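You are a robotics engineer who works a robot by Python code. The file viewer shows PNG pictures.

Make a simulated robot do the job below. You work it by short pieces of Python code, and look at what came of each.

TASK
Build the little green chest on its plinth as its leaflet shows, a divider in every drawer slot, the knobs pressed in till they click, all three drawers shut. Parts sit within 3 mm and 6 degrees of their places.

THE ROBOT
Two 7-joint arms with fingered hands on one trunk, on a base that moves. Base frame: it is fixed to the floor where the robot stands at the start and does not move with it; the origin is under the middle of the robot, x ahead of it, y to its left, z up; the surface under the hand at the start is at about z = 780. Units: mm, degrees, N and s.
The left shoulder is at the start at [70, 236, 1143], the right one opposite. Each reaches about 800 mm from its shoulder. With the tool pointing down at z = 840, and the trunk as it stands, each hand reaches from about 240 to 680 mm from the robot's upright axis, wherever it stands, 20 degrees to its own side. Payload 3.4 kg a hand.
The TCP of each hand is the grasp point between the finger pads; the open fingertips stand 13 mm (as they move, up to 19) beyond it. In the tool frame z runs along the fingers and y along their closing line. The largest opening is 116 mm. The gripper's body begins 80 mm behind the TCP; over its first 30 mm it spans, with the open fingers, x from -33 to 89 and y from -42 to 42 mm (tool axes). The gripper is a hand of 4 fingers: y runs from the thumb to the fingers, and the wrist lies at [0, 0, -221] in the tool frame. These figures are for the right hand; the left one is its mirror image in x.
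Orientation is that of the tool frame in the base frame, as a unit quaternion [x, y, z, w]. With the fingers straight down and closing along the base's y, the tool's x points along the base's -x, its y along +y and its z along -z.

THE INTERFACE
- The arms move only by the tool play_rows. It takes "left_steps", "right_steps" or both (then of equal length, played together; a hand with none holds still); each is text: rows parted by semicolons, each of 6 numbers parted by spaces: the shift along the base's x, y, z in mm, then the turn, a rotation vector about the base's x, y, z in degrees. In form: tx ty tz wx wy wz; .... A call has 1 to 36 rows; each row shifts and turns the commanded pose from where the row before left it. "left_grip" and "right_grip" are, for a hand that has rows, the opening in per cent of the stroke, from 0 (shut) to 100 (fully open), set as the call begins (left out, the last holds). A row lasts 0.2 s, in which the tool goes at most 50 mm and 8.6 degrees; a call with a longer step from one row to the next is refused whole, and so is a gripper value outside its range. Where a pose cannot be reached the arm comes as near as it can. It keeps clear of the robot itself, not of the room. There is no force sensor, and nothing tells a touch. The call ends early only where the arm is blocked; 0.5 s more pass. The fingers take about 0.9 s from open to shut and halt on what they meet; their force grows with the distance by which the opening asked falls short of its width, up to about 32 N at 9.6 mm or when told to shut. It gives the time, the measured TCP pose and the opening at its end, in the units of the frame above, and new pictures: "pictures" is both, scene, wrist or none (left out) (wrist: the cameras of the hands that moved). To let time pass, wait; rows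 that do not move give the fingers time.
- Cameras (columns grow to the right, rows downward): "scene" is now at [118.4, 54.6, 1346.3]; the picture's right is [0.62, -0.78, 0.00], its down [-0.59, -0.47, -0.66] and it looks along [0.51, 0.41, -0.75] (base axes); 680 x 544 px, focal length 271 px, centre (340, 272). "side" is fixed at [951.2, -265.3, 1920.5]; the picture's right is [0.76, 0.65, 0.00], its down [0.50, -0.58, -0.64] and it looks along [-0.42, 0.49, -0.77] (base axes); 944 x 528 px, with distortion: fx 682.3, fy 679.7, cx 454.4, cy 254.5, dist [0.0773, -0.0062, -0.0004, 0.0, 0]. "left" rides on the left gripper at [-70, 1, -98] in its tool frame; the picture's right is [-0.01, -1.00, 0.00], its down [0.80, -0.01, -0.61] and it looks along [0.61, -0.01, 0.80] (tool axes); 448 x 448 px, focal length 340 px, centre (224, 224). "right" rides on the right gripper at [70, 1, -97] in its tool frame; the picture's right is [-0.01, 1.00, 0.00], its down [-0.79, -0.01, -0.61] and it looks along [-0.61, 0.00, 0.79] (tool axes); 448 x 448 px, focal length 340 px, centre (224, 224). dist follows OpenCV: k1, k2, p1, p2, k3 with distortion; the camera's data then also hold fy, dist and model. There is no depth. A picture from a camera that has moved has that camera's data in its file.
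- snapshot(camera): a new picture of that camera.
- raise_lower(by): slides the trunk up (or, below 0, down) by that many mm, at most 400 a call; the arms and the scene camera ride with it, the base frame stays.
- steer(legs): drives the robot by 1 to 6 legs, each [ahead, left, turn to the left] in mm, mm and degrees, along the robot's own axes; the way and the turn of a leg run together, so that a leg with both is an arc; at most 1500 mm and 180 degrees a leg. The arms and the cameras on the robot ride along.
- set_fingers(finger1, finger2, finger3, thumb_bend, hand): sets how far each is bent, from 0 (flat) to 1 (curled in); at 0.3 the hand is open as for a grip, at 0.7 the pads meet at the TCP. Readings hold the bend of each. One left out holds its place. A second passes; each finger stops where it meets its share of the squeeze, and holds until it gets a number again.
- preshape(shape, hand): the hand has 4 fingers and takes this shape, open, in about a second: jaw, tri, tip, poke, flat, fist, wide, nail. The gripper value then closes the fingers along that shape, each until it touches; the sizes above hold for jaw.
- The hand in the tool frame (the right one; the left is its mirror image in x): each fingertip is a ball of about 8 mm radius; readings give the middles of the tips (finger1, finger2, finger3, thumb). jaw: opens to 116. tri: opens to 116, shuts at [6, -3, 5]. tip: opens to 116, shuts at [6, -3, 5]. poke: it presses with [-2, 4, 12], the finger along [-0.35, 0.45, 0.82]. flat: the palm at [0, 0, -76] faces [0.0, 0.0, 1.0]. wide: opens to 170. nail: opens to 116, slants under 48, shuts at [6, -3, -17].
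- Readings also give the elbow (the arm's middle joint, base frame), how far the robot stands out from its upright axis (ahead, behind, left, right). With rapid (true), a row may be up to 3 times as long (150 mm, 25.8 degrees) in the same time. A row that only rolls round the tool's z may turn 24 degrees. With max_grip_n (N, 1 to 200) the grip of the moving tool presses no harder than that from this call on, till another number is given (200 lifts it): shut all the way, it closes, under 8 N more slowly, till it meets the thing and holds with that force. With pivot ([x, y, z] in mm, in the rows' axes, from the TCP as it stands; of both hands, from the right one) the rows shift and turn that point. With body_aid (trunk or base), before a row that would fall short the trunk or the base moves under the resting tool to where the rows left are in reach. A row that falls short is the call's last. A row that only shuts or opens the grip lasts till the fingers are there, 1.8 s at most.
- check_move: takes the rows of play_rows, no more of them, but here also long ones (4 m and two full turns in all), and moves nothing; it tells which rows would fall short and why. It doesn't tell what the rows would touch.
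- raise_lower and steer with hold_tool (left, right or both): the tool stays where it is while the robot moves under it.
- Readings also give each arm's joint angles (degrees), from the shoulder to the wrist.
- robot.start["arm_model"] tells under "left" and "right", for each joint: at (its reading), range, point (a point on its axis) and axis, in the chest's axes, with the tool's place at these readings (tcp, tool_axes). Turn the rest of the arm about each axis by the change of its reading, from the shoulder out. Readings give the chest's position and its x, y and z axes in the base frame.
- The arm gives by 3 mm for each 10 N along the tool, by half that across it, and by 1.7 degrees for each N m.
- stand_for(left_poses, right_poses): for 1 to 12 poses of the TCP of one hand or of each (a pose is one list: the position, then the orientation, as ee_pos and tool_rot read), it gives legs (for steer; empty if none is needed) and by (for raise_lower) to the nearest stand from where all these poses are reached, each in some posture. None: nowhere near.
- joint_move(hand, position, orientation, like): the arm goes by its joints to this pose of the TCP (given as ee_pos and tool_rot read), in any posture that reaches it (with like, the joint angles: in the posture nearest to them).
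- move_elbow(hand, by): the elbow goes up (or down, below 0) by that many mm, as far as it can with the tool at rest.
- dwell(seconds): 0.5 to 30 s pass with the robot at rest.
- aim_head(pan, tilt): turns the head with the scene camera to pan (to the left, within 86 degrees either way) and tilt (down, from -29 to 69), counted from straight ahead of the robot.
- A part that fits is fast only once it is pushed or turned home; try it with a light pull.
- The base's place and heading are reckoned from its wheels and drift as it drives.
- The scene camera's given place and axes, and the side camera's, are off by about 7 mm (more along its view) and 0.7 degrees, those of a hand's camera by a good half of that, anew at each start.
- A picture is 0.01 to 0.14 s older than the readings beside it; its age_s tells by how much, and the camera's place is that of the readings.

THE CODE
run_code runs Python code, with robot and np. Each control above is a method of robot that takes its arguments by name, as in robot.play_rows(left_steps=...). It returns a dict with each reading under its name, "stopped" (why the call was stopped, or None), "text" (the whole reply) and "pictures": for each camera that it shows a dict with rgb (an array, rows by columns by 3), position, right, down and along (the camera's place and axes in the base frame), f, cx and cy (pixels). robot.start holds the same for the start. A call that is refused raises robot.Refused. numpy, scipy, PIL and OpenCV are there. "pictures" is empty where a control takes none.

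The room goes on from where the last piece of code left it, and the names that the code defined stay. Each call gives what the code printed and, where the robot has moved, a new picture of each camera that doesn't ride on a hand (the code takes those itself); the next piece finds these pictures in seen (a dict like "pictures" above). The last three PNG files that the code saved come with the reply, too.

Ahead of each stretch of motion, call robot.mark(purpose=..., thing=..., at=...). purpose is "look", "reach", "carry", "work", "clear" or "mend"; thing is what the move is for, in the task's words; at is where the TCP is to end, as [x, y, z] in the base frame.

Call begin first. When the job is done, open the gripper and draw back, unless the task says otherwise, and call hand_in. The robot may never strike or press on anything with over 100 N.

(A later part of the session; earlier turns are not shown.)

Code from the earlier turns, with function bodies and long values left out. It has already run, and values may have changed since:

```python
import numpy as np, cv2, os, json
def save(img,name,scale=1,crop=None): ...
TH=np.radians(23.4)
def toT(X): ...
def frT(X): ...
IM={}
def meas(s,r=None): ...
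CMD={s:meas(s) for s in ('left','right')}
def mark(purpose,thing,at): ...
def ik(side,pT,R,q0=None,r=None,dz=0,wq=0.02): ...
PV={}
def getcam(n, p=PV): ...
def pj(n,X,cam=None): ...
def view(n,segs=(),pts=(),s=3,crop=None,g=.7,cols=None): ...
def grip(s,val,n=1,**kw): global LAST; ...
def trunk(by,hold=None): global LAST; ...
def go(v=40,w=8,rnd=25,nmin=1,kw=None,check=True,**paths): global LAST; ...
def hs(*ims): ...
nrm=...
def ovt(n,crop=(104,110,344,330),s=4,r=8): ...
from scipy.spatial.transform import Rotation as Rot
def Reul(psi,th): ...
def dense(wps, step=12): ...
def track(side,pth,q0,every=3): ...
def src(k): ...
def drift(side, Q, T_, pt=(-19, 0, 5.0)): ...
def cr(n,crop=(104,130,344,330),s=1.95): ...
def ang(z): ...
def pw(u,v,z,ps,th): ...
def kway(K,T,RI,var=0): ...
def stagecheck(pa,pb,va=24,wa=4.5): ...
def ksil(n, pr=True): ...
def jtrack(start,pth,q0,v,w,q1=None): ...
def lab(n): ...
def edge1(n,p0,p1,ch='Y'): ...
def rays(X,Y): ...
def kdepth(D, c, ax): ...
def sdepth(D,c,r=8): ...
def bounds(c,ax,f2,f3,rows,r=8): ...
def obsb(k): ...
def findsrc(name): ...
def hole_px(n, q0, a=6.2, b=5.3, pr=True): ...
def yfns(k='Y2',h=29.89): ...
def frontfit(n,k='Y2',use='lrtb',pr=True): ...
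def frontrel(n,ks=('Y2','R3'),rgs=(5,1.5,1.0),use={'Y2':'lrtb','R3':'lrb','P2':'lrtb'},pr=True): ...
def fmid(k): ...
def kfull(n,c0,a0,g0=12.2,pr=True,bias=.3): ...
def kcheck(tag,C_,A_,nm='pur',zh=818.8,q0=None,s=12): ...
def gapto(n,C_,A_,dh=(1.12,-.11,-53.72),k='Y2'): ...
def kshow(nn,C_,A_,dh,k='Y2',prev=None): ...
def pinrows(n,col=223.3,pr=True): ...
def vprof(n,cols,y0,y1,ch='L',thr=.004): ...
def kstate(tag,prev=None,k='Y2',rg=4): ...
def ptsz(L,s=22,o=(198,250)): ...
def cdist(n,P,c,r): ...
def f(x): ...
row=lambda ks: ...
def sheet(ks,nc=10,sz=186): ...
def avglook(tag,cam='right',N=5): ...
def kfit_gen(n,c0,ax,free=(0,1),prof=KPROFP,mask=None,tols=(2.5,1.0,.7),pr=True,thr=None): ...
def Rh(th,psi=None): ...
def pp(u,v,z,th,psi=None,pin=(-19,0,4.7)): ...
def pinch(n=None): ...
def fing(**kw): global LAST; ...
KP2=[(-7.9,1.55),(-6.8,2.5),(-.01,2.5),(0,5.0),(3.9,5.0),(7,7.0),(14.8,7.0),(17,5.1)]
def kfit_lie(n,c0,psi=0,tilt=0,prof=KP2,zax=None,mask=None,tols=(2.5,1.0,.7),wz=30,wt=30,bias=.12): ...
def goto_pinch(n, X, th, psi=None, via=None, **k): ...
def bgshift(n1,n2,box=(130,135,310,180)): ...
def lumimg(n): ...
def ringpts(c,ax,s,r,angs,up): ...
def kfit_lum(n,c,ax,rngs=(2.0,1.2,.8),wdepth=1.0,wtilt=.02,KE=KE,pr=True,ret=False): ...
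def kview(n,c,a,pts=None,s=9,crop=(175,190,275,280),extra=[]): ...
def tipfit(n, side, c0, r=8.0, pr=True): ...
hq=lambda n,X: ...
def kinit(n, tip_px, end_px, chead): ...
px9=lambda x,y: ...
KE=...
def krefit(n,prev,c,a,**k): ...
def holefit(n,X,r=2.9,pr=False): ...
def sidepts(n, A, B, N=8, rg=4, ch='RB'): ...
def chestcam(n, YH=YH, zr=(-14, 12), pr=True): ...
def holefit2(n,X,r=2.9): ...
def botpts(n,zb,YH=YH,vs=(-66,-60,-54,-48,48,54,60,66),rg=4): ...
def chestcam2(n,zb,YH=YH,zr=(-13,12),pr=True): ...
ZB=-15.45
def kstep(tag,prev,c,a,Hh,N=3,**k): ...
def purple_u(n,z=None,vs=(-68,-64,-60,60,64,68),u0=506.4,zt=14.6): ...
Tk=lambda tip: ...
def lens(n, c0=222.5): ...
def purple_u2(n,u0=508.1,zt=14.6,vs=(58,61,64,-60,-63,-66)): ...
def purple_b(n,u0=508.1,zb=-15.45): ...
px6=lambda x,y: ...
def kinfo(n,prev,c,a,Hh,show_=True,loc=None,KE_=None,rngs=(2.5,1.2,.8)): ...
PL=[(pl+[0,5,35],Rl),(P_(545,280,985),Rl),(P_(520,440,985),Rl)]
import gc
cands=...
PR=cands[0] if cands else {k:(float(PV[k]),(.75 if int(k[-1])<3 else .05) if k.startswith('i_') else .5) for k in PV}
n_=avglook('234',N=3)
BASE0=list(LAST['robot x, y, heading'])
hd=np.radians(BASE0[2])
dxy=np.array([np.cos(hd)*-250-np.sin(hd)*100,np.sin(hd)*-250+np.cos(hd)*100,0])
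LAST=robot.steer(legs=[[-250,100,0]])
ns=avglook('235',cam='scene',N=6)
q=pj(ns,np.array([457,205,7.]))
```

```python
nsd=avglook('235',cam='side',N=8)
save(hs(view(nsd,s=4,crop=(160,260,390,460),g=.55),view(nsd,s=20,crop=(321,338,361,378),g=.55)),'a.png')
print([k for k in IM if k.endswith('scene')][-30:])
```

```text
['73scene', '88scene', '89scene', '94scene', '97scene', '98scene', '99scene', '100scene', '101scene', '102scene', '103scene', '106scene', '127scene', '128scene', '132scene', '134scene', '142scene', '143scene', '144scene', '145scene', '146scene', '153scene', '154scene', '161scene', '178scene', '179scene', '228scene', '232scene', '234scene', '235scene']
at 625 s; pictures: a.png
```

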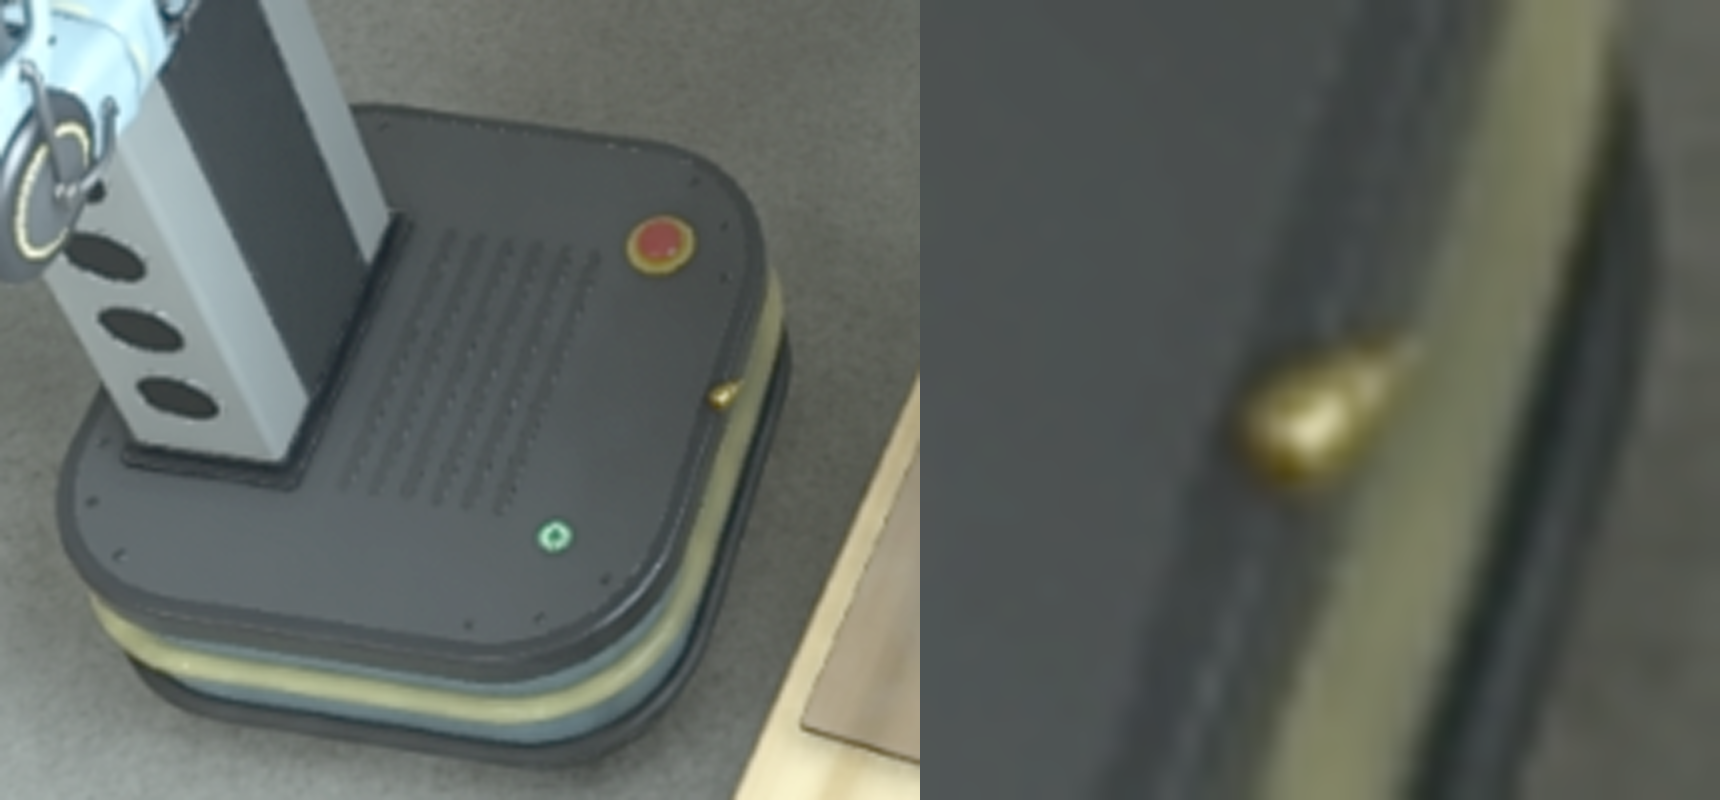

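```python
ims=[]
for n_ in ['146scene','153scene','154scene','161scene','178scene','179scene']:
    q=pj(n_,np.array([457,205,7.]));ims.append(view(n_,s=10,crop=(q[0]-30,q[1]-20,q[0]+30,q[1]+20),g=.55));print(n_,q.round(1),np.round(q-[30,20]),IM[n_]['rd']['robot x, y, heading'])
save(np.vstack([hs(*ims[:3]),hs(*ims[3:])]),'a.png')
```

```text
146scene [330.  418.5] [300. 399.] [137.8, 222.1, 30.5]
153scene [330.  418.6] [300. 399.] [137.8, 222.1, 30.5]
154scene [330.  418.6] [300. 399.] [137.8, 222.0, 30.5]
161scene [330.1 418.6] [300. 399.] [137.8, 222.0, 30.5]
178scene [330.1 418.6] [300. 399.] [137.8, 222.0, 30.5]
179scene [330.1 418.6] [300. 399.] [137.8, 222.0, 30.5]
at 625 s; pictures: a.png
```

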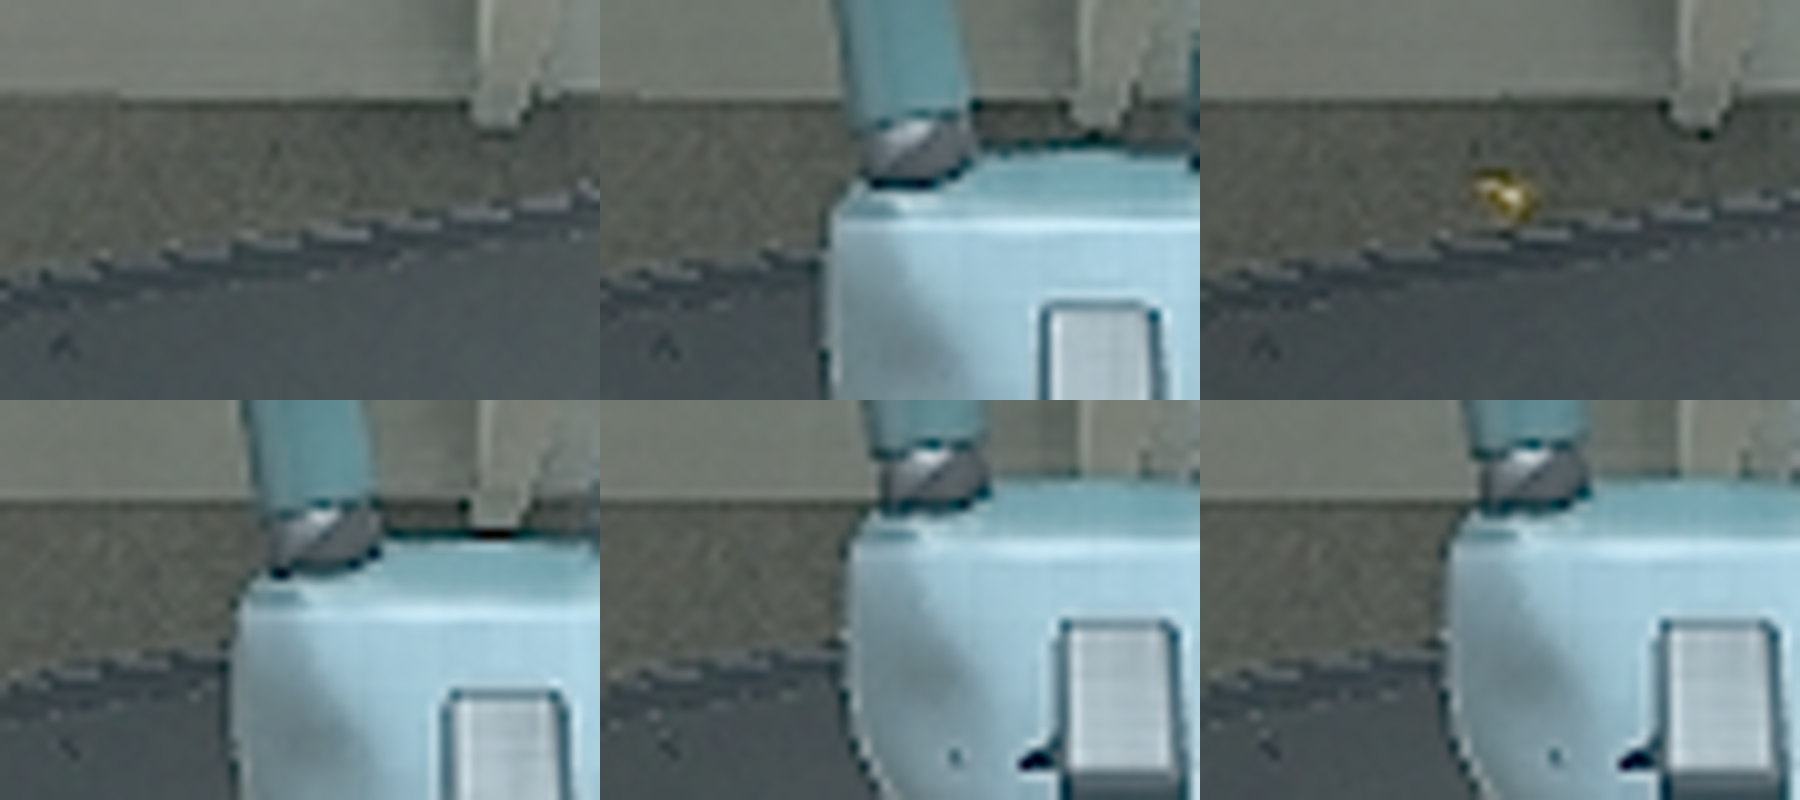

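```python
def robfr(rd):
    x,y,h_=rd['robot x, y, heading'];o=toT([x,y,0]);R=Rot.from_euler('z',np.radians(h_)-TH).as_matrix();return o,R
def ray_r(n,uv,rd):
    o,R=getcam(n);d=R@nrm(n,np.array(uv,float));ob,Rb=robfr(rd);return Rb.T@(o-ob),Rb.T@d/np.linalg.norm(d)
def tri2(rs):
    A_=sum(np.eye(3)-np.outer(d,d) for o,d in rs);b_=sum((np.eye(3)-np.outer(d,d))@o for o,d in rs);X=np.linalg.solve(A_,b_)
    return X,[np.linalg.norm(np.cross(X-o,d)).round(1) for o,d in rs]
for us,ud in (((331.0,418.7),(339.6,358.7)),((327.3,415.8),(345.2,355))):
    print(tri2([ray_r('154scene',us,IM['154scene']['rd']),ray_r('235side',ud,LAST)]))
# red button and green light
save(hs(view('154scene',s=8,crop=(270,400,410,470),g=.55),view('154scene',s=28,crop=(320,408,340,428),g=.55)),'a.png')
print(tri2([ray_r('154scene',(301.2,452.8),IM['154scene']['rd']),ray_r('235side',(160+660/4-.5,260+243/4-.5),LAST)]))
print(tri2([ray_r('154scene',(372,441.8),IM['154scene']['rd']),ray_r('235side',(160+555/4-.5,260+536/4-.5),LAST)]))
print(robfr(LAST),LAST['right_ee_pos'])
print({k:(v if k!='left' and k!='right' else '...') for k,v in robot.start['arm_model'].items()}, robot.start['arm_model']['right'])
```

```text
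(array([218.05,  10.54, 249.24]), [np.float64(10.3), np.float64(10.3)])
(array([229.81,  23.28, 250.92]), [np.float64(9.1), np.float64(9.1)])
(array([134.79, 124.63, 253.51]), [np.float64(5.0), np.float64(5.0)])
(array([ 134.09, -117.71,  249.83]), [np.float64(4.8), np.float64(4.8)])
(array([-51.96, 222.87,   0.  ]), array([[ 0.99, -0.12,  0.  ],
       [ 0.12,  0.99,  0.  ],
       [ 0.  ,  0.  ,  1.  ]])) [106.2, 281.6, 840.4]
{'left': '...', 'right': '...'} {'at': [108.92, 1.31, -80.95, 64.01, -76.6, 106.33, 156.14], 'range': [[-66.0, 170.0], [-23.0, 147.0], [-147.0, 147.0], [2.0, 144.0], [-164.0, 164.0], [-115.0, 115.0], [-172.0, 172.0]], 'point': [[67.4, -171.2, -0.1], [67.4, -238.1, -0.2], [145.0, -240.1, 26.6], [325.0, -216.2, 93.6], [387.3, -144.1, 127.7], [467.2, 36.9, 186.5], [467.4, 37.1, 131.5]], 'axis': [[0.0, -1.0, -0.0018], [0.3264, 0.0017, -0.9452], [0.945, -0.0234, 0.3263], [-0.3258, -0.1589, 0.932], [0.387, 0.877, 0.2848], [-0.9146, 0.4043, -0.0021], [0.0034, 0.0026, -1.0]], 'slides': [False, False, False, False, False, False, False], 'tcp': [468.0, 37.5, -35.0], 'tool_axes': [[-1.0, -0.0001, -0.0034], [-0.0001, 1.0, 0.0026], [0.0034, 0.0026, -1.0]]}
at 625 s; pictures: a.png
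```

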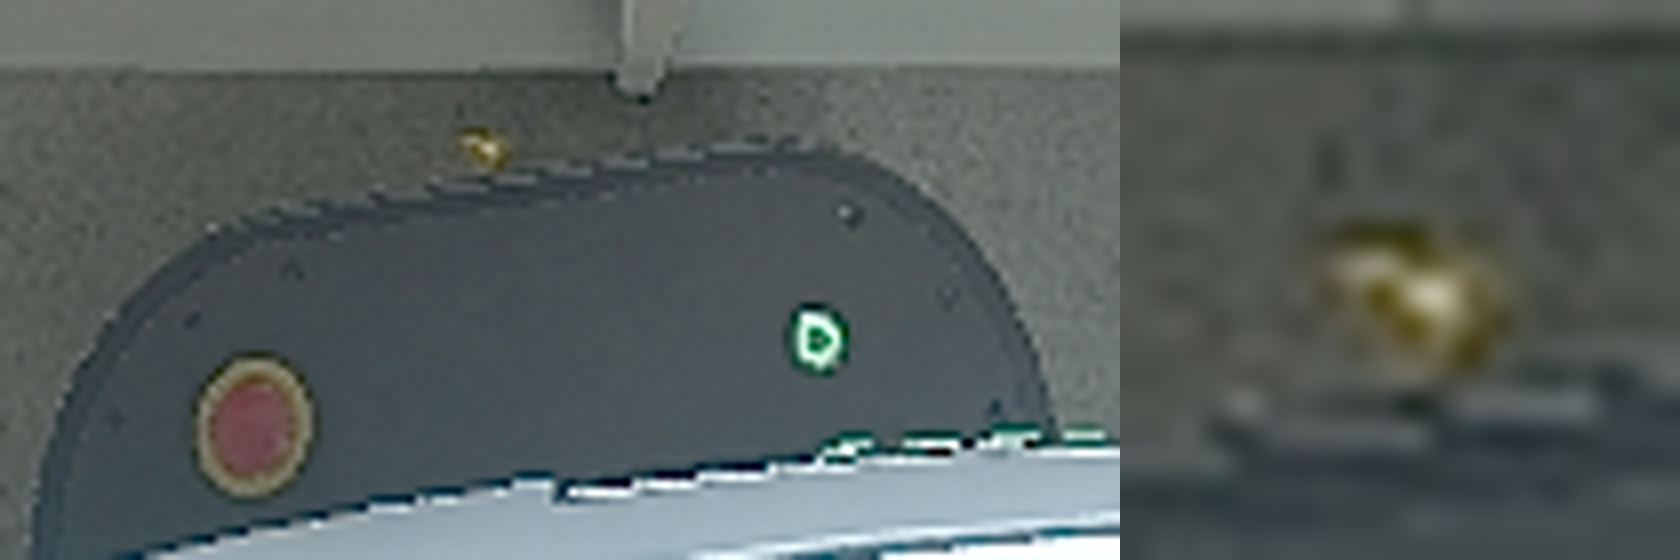

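```python
ob,Rb=robfr(LAST);HD=np.degrees(np.arctan2(Rb[1,0],Rb[0,0]));print(HD)
def rT(X): return ob+Rb@np.asarray(X,float)
def onerow(s,pose,frm=None):
    p0,R0=frm or CMD[s];return ' '.join('%.3f'%x for x in np.r_[frT(pose[0]-p0),frT(np.degrees((pose[1]*R0.inv()).as_rotvec()))])
for th in (15,30,50,70,90):
  for z in (253,300):
    P=pp(*rT((220,10,z)),th,47+HD)
    print(th,z,robot.check_move(right_steps=onerow('right',P))['text'].split('right fingertips')[0][:600])
```

```text
6.9
15 253 right hand would fall short: row 1 (row 1: the arm would meet the robot's body; short by 313.0 mm and 31.0 degrees; no clear posture reaches the last pose from here; with body_aid the robot looks for a place from which the rows are in reach)

15 300 right hand would fall short: row 1 (row 1: the arm is stretched; short by 261.0 mm and 28.0 degrees; the last pose is in reach with the trunk moved by -300.0 mm; with body_aid the robot looks for a place from which the rows are in reach)

30 253 right hand would fall short: row 1 (row 1: the arm is stretched; short by 280.0 mm and 30.0 degrees; no clear posture reaches the last pose from here; it does with the base -71.0 mm ahead and 71.0 to the left and the trunk moved by -300.0; with body_aid the robot looks for a place from which the rows are in reach)

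30 300 right hand would fall short: row 1 (row 1: the arm is stretched; short by 224.0 mm and 26.0 degrees; the last pose is in reach with the trunk moved by -250.0 mm; with body_aid the robot looks for a place from which the rows are in reach)

50 253 right hand would fall short: row 1 (row 1: the arm is stretched; short by 233.0 mm and 29.0 degrees; no clear posture reaches the last pose from here; it does with the base -71.0 mm ahead and 71.0 to the left and the trunk moved by -300.0; with body_aid the robot looks for a place from which the rows are in reach)

50 300 right hand would fall short: row 1 (row 1: the arm would meet the robot's body; short by 171.0 mm and 24.0 degrees; the last pose is in reach with the trunk moved by -200.0 mm; with body_aid the robot looks for a place from which the rows are in reach)

70 253 right hand would fall short: row 1 (row 1: the arm would meet the robot's body; short by 199.0 mm and 30.0 degrees; no clear posture reaches the last pose from here; it does with the base -71.0 mm ahead and 71.0 to the left and the trunk moved by -300.0; with body_aid the robot looks for a place from which the rows are in reach)

70 300 right hand would fall short: row 1 (row 1: the arm would meet the robot's body; short by 140.0 mm and 23.0 degrees; the last pose is in reach with the trunk moved by -200.0 mm; with body_aid the robot looks for a place from which the rows are in reach)

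90 253 right hand would fall short: row 1 (row 1: the arm would meet the robot's body; short by 195.0 mm and 33.0 degrees; no clear posture reaches the last pose from here; it does with the base -71.0 mm ahead and 71.0 to the left and the trunk moved by -300.0; with body_aid the robot looks for a place from which the rows are in reach)

90 300 right hand would fall short: row 1 (row 1: the arm would meet the robot's body; short by 144.0 mm and 27.0 degrees; the last pose is in reach with the trunk moved by -200.0 mm; with body_aid the robot looks for a place from which the rows are in reach)
at 625 s; pictures: scene, side
```

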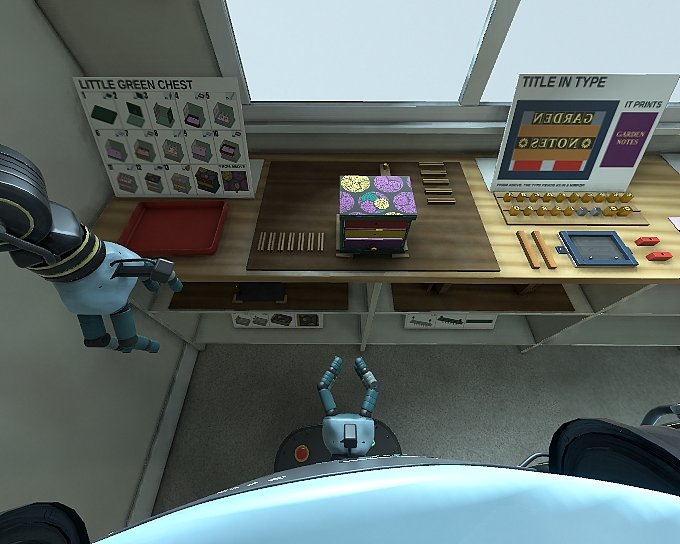

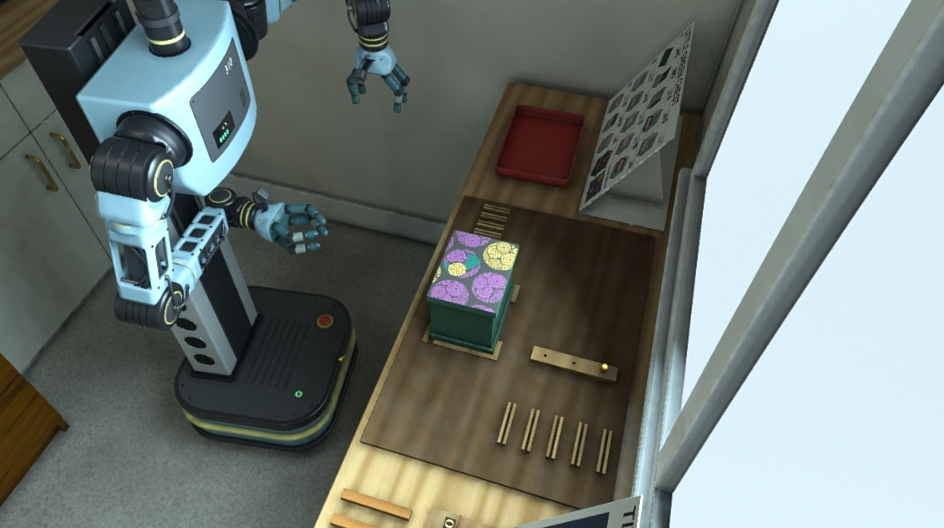

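```python
import time
def okpose(P,s='right'):
    t=robot.check_move(**{s+'_steps':onerow(s,P)})['text'].split('\n')[0]
    return t.startswith('every') or 'the last pose is in reach' in t or 'another posture' in t,t
t0=time.time()
for th,ps in ((20,47),(50,47),(90,47),(60,90),(60,135),(90,180)):
    lo,hi=245,301
    while hi-lo>2:
        m=(lo+hi)/2
        if okpose(pp(*rT((220,10,m)),th,ps+HD))[0]: hi=m
        else: lo=m
    print(th,ps,'min z',hi,round(time.time()-t0))
```

```text
20 47 min z 257.25 3
50 47 min z 259.0 7
90 47 min z 259.0 10
60 90 min z 259.0 14
60 135 min z 259.0 17
90 180 min z 259.0 22
at 625 s; pictures: scene, side
```

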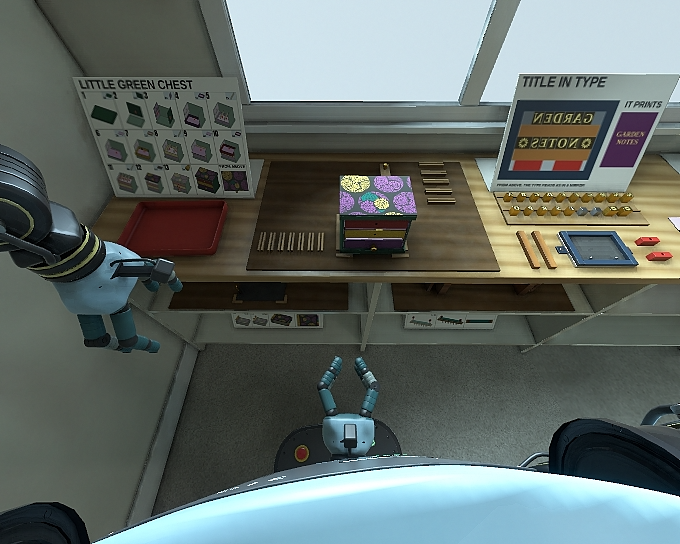

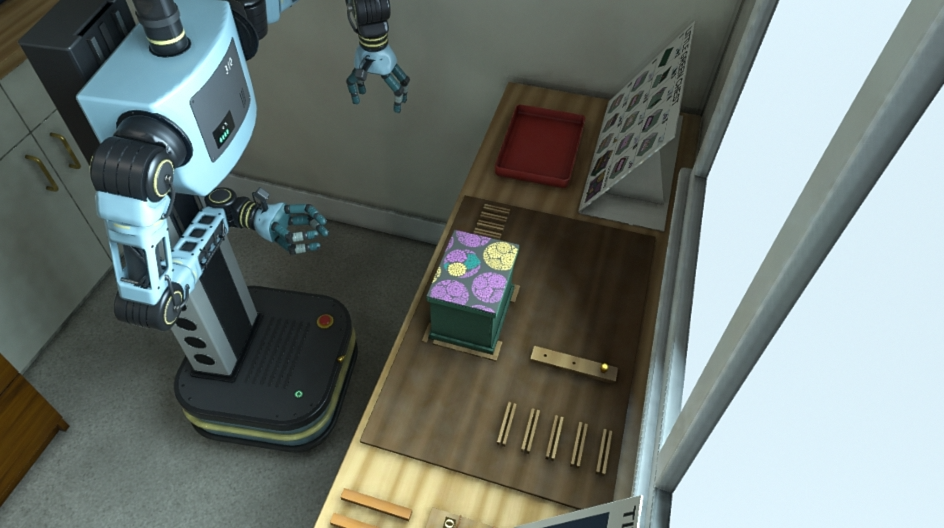

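```python
for dz in (-400,-450,-500,-550):
    for th in (10,20):
        P=pp(*rT((220,10,254)),th,47+HD);q,e,el=ik('right',P[0],P[1],dz=dz);print(dz,th,q.round(),round(e,1),(Rb.T@(el-ob)).round())
for th,ps in ((8,47),(10,47),(12,47),(15,47)):
    lo,hi=250,282
    while hi-lo>1:
        m=(lo+hi)/2
        if okpose(pp(*rT((220,10,m)),th,ps+HD))[0]: hi=m
        else: lo=m
    print(th,ps,'min z',hi)
for z in (235,):
    lo,hi=220,284
    while hi-lo>1:
        m=(lo+hi)/2
        if okpose(pp(*rT((m,10,z)),60,180+HD))[0]: hi=m
        else: lo=m
    print(z,'min x',hi,okpose(pp(*rT((hi,10,z)),60,180+HD)))
```

```text
-400 10 [  13.   33. -108.   86.   79.   57.   41.] 0.0 [ 117. -362.  526.]
-400 20 [  11.   37. -102.   96.   92.   46.   26.] 0.0 [ 109. -380.  535.]
-450 10 [  13.   40. -105.  101.   82.   54.   31.] 0.0 [ 113. -392.  493.]
-450 20 [  10.   43. -100.  110.   98.   45.   15.] 0.0 [ 105. -404.  501.]
-500 10 [  12.   46. -103.  114.   86.   50.   22.] 0.0 [ 107. -415.  460.]
-500 20 [ 10.  48. -99. 122. 105.  46.   5.] 0.0 [ 103. -422.  465.]
-550 10 [  10.   51. -100.  125.   91.   48.   13.] 0.0 [ 100. -432.  425.]
-550 20 [ 11.  52. -99. 133. 113.  48.  -5.] 0.0 [ 104. -434.  428.]
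8 47 min z 257.0
10 47 min z 257.0
12 47 min z 257.0
15 47 min z 257.0
235 min x 284 (False, "right hand would fall short: row 1 (row 1: the arm would meet the robot's body; short by 498.0 mm and 145.0 degrees; no clear posture reaches the last pose from here; it does with the base 0.0 mm ahead and 200.0 to the left and the trunk moved by -300.0; with body_aid the robot looks for a place from which the rows are in reach)")
at 625 s; pictures: scene, side
```

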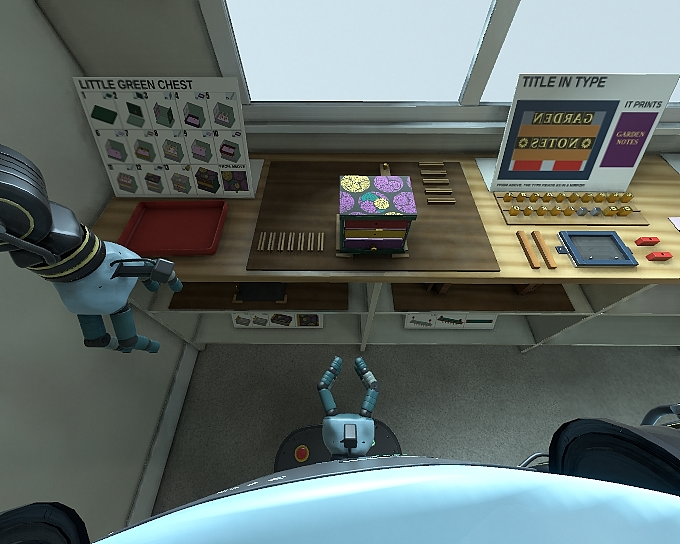

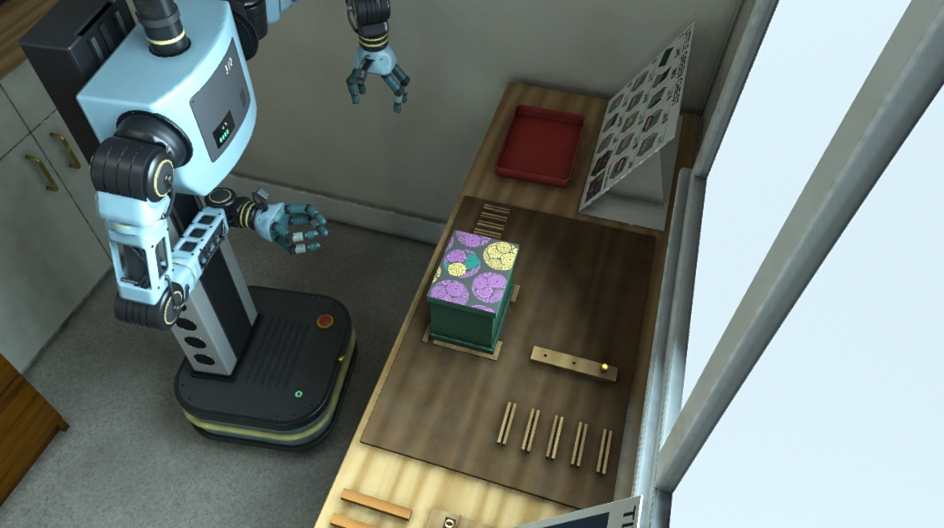

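```python
Kr=np.array([220,10,250.]);ar=np.array([np.cos(np.radians(47)),np.sin(np.radians(47)),0])
P0=pp(*rT(Kr-38*ar+[0,0,40]),10,47+HD)
mark('mend','reach the fallen knob on the base',P0[0])
trunk(-400)
for s in CMD: CMD[s]=meas(s)
ob,Rb=robfr(LAST)
go(right=[P0],v=24,w=7,kw=dict(right_grip=24))
n_=avglook('236',N=3);ns=avglook('236',cam='side',N=3)
save(hs(view(n_,s=2,g=.55),view(ns,s=4,crop=(160,240,390,460),g=.55)),'a.png')
```

```text
left [249.5 509.8 587.7] err [-1.4  1.5  0.6] rot [ 0.1 -0.1  0. ] w 78.8 q [  81   76  -71  136  -84   98 -127] 
right [208.5 217.7 440.7] err [-0.8  1.4  0.3] rot [-0.  -0.2  0. ] w 23.8 q [ -7  21 -88 106  85  97   6] 
right [139.8 224.8 309.7] err [-2.3 -2.7  0.2] rot [ 0.  -0.   0.1] w 28.1 q [  10   43 -107   98   75   58   37]
at 633 s; pictures: scene, side, a.png
```

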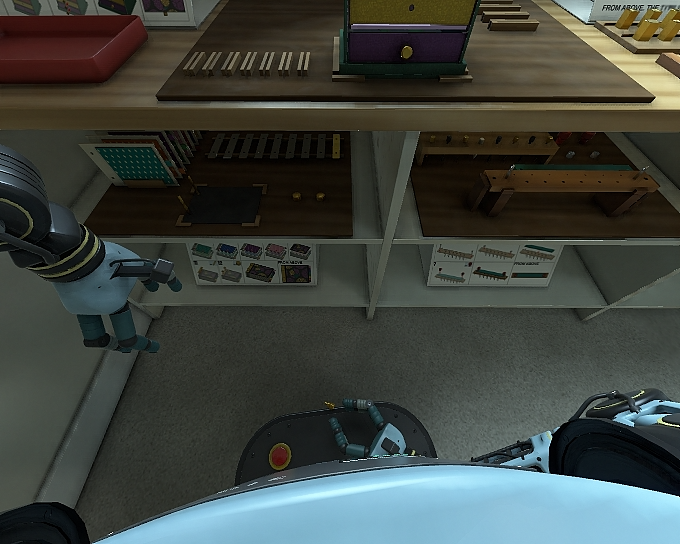

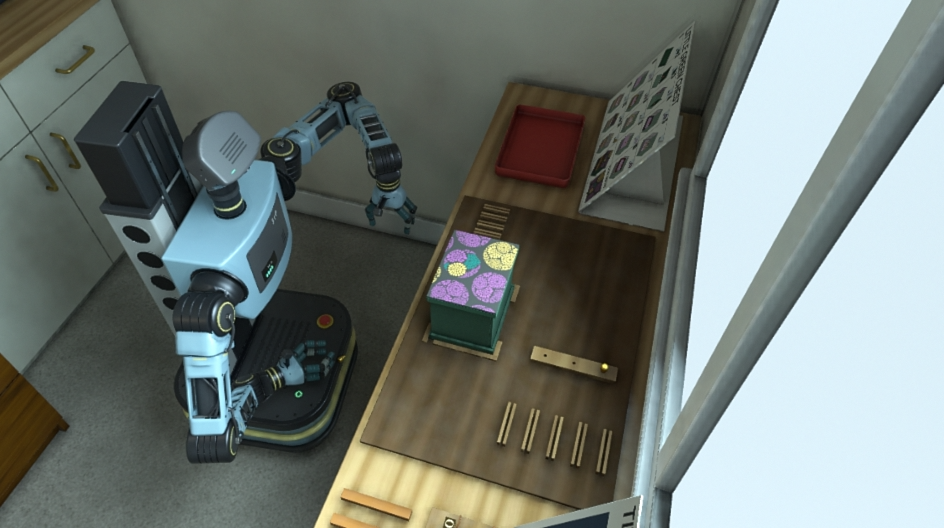

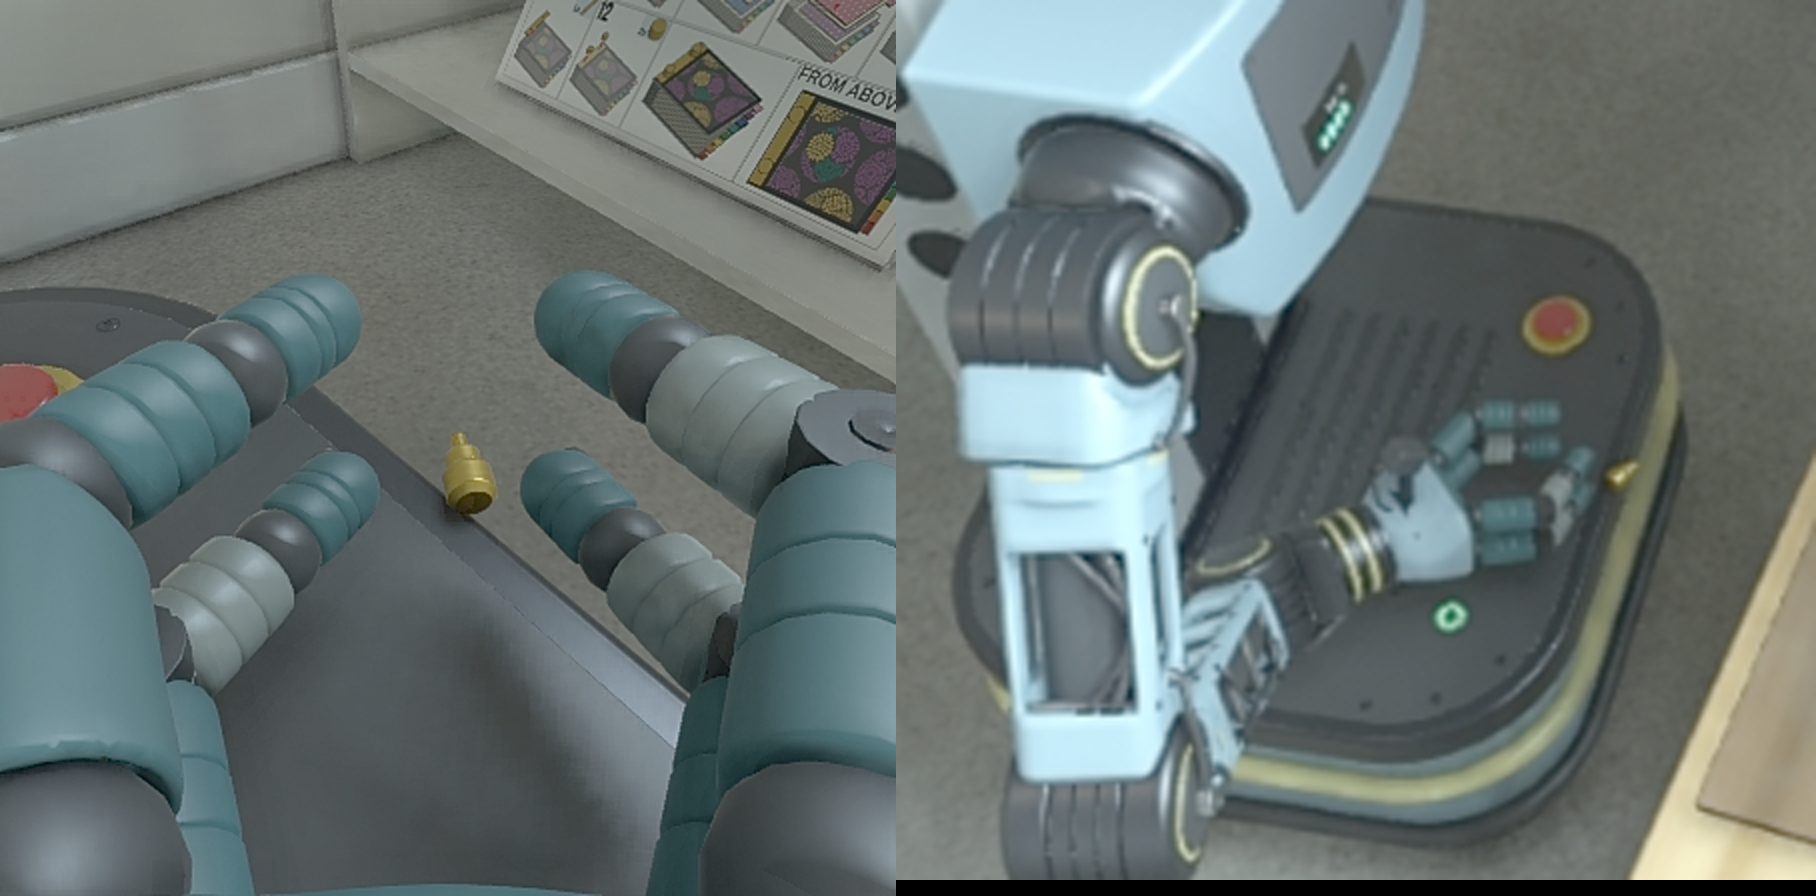

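```python
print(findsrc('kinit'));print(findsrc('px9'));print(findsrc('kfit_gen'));print(KE,KP2)
n_=avglook('236',N=8);nsc=avglook('236',cam='scene',N=8)
save(hs(view(n_,s=12,crop=(205,205,265,270),g=.6),view(nsc,s=16,crop=(310,385,360,425),g=.55)),'a.png')
```

```text
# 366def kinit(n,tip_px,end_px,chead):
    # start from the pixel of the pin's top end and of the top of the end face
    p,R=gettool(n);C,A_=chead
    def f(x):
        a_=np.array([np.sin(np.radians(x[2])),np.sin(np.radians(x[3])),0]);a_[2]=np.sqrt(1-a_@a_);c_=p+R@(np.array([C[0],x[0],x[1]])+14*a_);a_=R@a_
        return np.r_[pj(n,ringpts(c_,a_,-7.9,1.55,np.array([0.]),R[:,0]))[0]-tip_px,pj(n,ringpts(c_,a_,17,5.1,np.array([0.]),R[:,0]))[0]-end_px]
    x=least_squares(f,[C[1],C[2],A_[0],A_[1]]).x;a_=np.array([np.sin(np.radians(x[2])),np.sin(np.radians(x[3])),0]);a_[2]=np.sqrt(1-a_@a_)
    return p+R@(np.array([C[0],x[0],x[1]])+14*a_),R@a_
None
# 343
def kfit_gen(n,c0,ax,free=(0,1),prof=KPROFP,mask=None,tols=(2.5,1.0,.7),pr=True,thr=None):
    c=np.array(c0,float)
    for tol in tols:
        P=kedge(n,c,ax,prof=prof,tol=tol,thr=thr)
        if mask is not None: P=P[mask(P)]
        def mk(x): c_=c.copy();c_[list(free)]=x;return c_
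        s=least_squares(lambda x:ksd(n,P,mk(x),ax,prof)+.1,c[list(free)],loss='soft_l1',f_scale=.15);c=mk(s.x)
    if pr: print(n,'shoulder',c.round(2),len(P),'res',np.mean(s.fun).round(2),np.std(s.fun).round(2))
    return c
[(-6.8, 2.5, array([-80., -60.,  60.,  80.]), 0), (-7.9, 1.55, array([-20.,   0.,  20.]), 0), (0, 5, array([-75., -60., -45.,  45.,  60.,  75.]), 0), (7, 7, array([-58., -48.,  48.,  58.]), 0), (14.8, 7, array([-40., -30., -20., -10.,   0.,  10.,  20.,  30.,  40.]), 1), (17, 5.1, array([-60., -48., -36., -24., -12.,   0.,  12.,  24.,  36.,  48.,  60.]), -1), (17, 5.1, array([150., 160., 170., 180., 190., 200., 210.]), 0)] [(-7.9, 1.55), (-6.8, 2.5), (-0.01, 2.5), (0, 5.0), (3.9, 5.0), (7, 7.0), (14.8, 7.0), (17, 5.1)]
at 633 s; pictures: a.png
```

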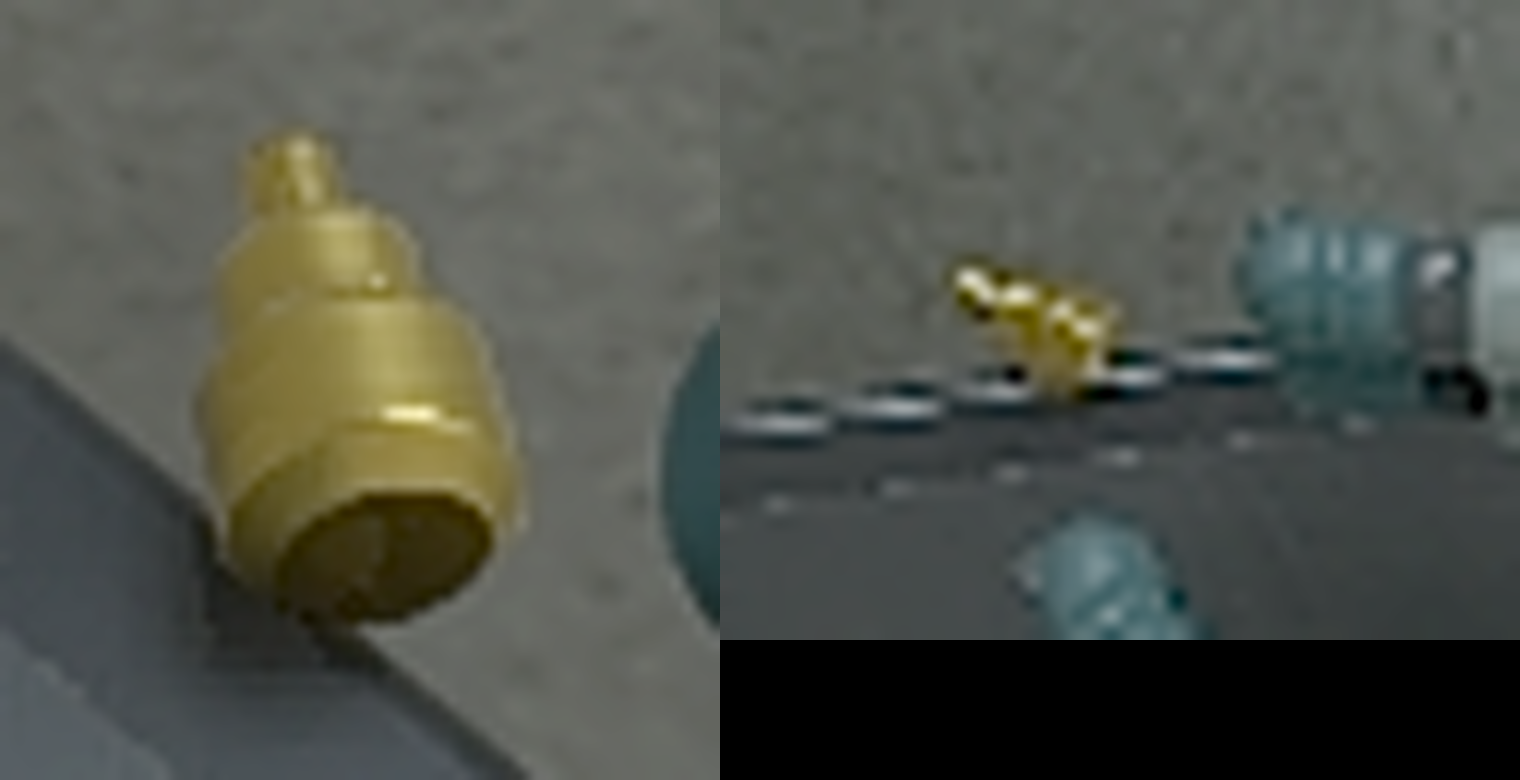

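```python
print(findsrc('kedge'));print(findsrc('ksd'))
def axv(ps,up): ps,up=np.radians([ps,up]);return np.array([np.cos(up)*np.cos(ps),np.cos(up)*np.sin(ps),np.sin(up)])
o,R=getcam(n_);d=R@nrm(n_,np.array([234.6,241.]));d/=np.linalg.norm(d);hc=o+187*d;print('head',hc,Rb.T@(hc-ob))
a0=axv(47+HD+8,0);c0=hc+11*a0
c1,a1,pt=kfit_lum(n_,c0,a0,rngs=(2.5,1.5,1,.8),wdepth=.02,wtilt=.05,ret=True)
print(Rb.T@(c1-11*a1-ob))
save(kview(n_,c1,a1,pt,s=12,crop=(205,205,265,270)),'a.png')
```

```text
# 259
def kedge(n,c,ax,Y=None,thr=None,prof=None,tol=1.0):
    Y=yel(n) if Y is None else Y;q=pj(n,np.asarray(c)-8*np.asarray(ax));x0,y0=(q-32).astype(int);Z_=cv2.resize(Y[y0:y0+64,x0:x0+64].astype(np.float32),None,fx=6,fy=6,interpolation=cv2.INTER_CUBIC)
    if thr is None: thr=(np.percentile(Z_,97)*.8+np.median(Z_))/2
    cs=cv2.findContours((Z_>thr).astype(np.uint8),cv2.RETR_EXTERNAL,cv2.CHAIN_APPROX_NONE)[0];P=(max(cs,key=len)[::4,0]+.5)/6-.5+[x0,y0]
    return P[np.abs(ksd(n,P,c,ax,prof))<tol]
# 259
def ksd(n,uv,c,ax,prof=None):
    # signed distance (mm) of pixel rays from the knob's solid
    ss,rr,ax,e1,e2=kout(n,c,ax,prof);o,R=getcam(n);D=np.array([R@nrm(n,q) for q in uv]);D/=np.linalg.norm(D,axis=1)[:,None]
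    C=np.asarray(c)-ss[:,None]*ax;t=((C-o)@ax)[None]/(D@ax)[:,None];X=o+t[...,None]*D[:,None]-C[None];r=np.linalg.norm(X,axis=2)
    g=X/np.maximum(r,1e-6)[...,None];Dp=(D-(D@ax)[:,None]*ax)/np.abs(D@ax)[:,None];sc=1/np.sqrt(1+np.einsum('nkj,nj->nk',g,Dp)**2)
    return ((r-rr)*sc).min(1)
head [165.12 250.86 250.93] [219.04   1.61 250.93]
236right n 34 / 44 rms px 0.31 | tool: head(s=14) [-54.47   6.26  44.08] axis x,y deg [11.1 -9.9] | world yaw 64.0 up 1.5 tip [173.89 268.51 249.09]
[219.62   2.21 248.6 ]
at 633 s; pictures: a.png
```

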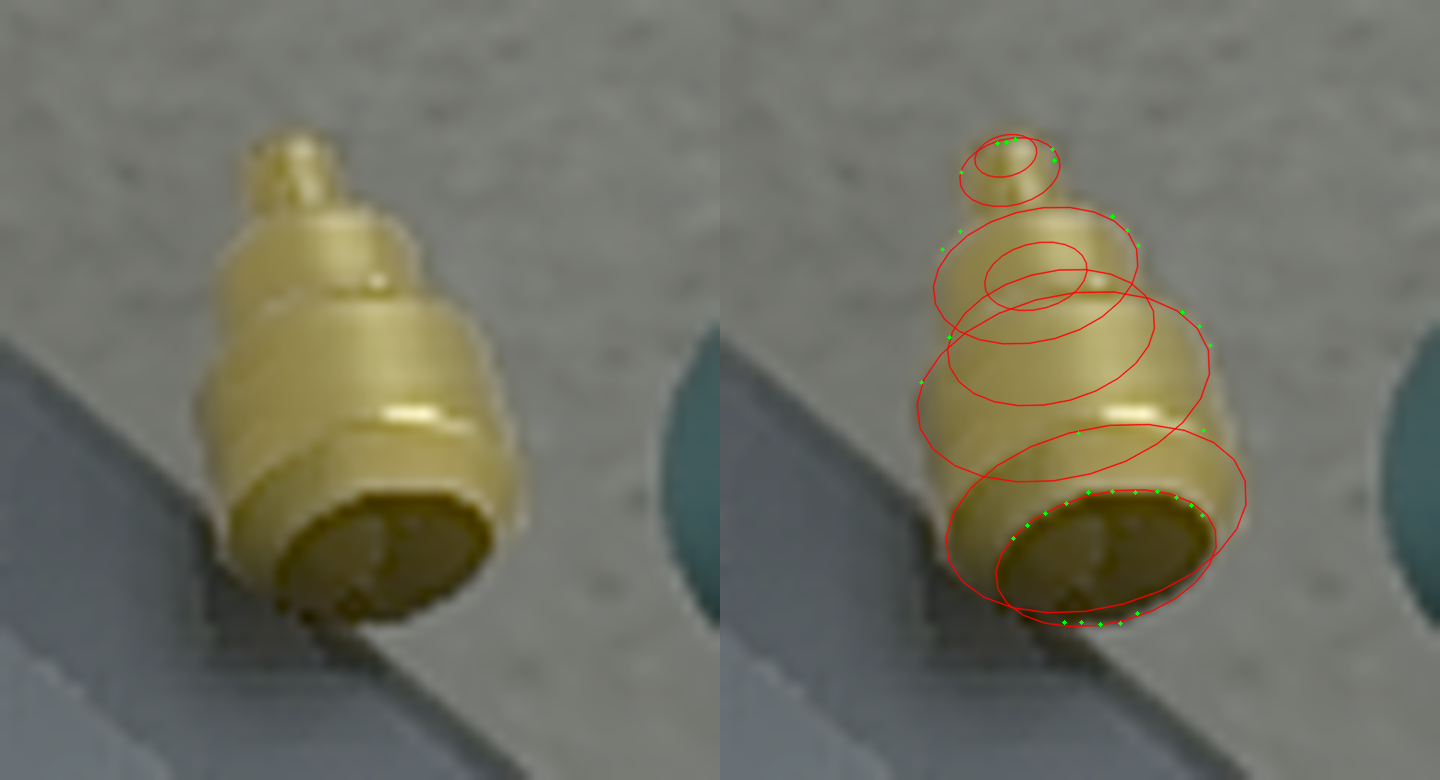

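```python
def txt(P,s='right',**kw): return robot.check_move(**{s+'_steps':onerow(s,P)},**kw)['text']
for z in (258,256,254,252,250,245):
    print(z,txt(pp(*rT((219.6,2.2,z)),10,64))[:420].replace('\n',' | '))
for x in (200,220,235,250,265,280):
    lo,hi=225,265
    while hi-lo>.7:
        m=(lo+hi)/2
        if txt(pp(*rT((x,2,m)),35,HD)).startswith('every'): hi=m
        else: lo=m
    print(x,'min z',hi)
```

```text
258 every row is in reach | right fingertips at the last pose, as now bent (base frame): [[74.0, 301.0, 295.0], [74.0, 295.0, 257.0], [30.0, 297.0, 258.0], [30.0, 304.0, 295.0]]
256 every row is in reach | right fingertips at the last pose, as now bent (base frame): [[74.0, 301.0, 293.0], [74.0, 295.0, 255.0], [30.0, 297.0, 256.0], [30.0, 304.0, 293.0]]
254 right hand would fall short: row 1 (row 1: the arm would meet the robot's body; short by 3.0 mm and 1.0 degrees; no clear posture reaches the last pose from here; it does with the base -100.0 mm ahead and 0.0 to the left; with body_aid the robot looks for a place from which the rows are in reach) | right fingertips at the last pose, as now bent (base frame): [[74.0, 301.0, 291.0], [74.0, 295.0, 253.0], [30.0, 297.0, 25
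252 right hand would fall short: row 1 (row 1: the arm would meet the robot's body; short by 6.0 mm and 1.0 degrees; no clear posture reaches the last pose from here; it does with the base -100.0 mm ahead and 0.0 to the left; with body_aid the robot looks for a place from which the rows are in reach) | right fingertips at the last pose, as now bent (base frame): [[74.0, 301.0, 289.0], [74.0, 295.0, 251.0], [30.0, 297.0, 25
250 right hand would fall short: row 1 (row 1: the arm would meet the robot's body; short by 8.0 mm and 1.0 degrees; no clear posture reaches the last pose from here; it does with the base -141.0 mm ahead and 141.0 to the left; with body_aid the robot looks for a place from which the rows are in reach) | right fingertips at the last pose, as now bent (base frame): [[74.0, 301.0, 287.0], [74.0, 295.0, 249.0], [30.0, 297.0, 
245 right hand would fall short: row 1 (row 1: the arm would meet the robot's body; short by 14.0 mm and 3.0 degrees; no clear posture reaches the last pose from here; it does with the base -141.0 mm ahead and 141.0 to the left; with body_aid the robot looks for a place from which the rows are in reach) | right fingertips at the last pose, as now bent (base frame): [[74.0, 301.0, 282.0], [74.0, 295.0, 244.0], [30.0, 297.0,
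200 min z 257.5
220 min z 257.5
235 min z 257.5
250 min z 258.125
265 min z 256.875
280 min z 251.875
at 633 s; pictures: scene, side
```

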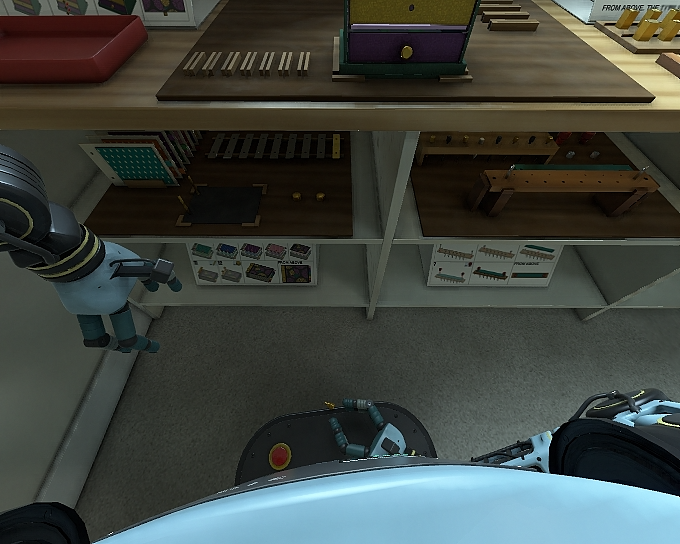

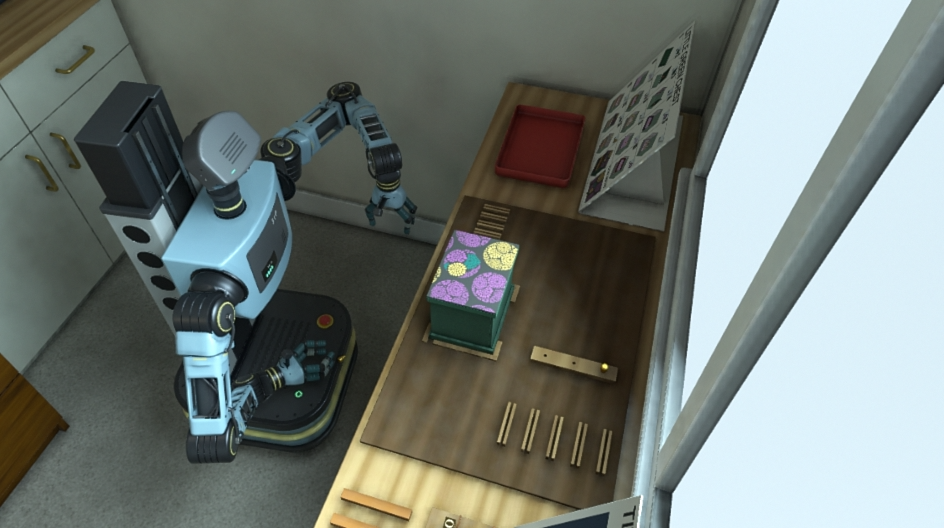

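```python
cB,aB=c1.copy(),axv(64,0);hc=cB-11.3*a1
P1=pp(hc[0],hc[1],263,26,64)
print(txt(P1)[:200])
mark('mend','reach the fallen knob on the base',P1[0])
LAST=robot.preshape(shape='wide',hand='right');print(LAST['right_width'],LAST['right_fingertips'],LAST['right_bend'])
go(right=[P1],v=12,w=4)
n_=avglook('237',N=8)
c2,a2,pt=kfit_lum(n_,cB,aB,rngs=(4,2.5,1.2,.8),wdepth=.02,wtilt=.05,ret=True)
print(Rb.T@(c2-11.3*a2-ob),pinch(n_),c2-11.3*a2)
q=pj(n_,c2-8*a2).astype(int);cr=(q[0]-35,q[1]-38,q[0]+35,q[1]+38)
save(np.vstack([hs(view(n_,s=2,g=.55),np.zeros((10,784,3),np.uint8)),kview(n_,c2,a2,pt,s=12,crop=cr)]),'a.png')
```

```text
every row is in reach
right fingertips at the last pose, as now bent (base frame): [[75.0, 311.0, 297.0], [74.0, 295.0, 262.0], [30.0, 297.0, 262.0], [31.0, 313.0, 297.0]]
167.8 [[18.9, 91.2, -11.4], [-18.2, 93.1, -12.4], [-19.8, -90.5, -9.9], [17.6, -93.9, -12.4]] [0.02, 0.0, 0.02, 0.0]
right [164.9 253.  280.1] err [-2.3 -1.9 -2. ] rot [0.1 0.1 0.3] w 168.8 q [  17   45 -103  105   99   33   19] 
237right n 32 / 44 rms px 0.31 | tool: head(s=14) [-24.85   0.29   3.89] axis x,y deg [22.1  0.1] | world yaw 64.0 up -3.2 tip [171.91 265.33 254.82]
[217.12  -0.94 255.9 ] [163.51 248.74 260.97] [163.52 248.1  255.9 ]
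at 636 s; pictures: scene, side, a.png
```

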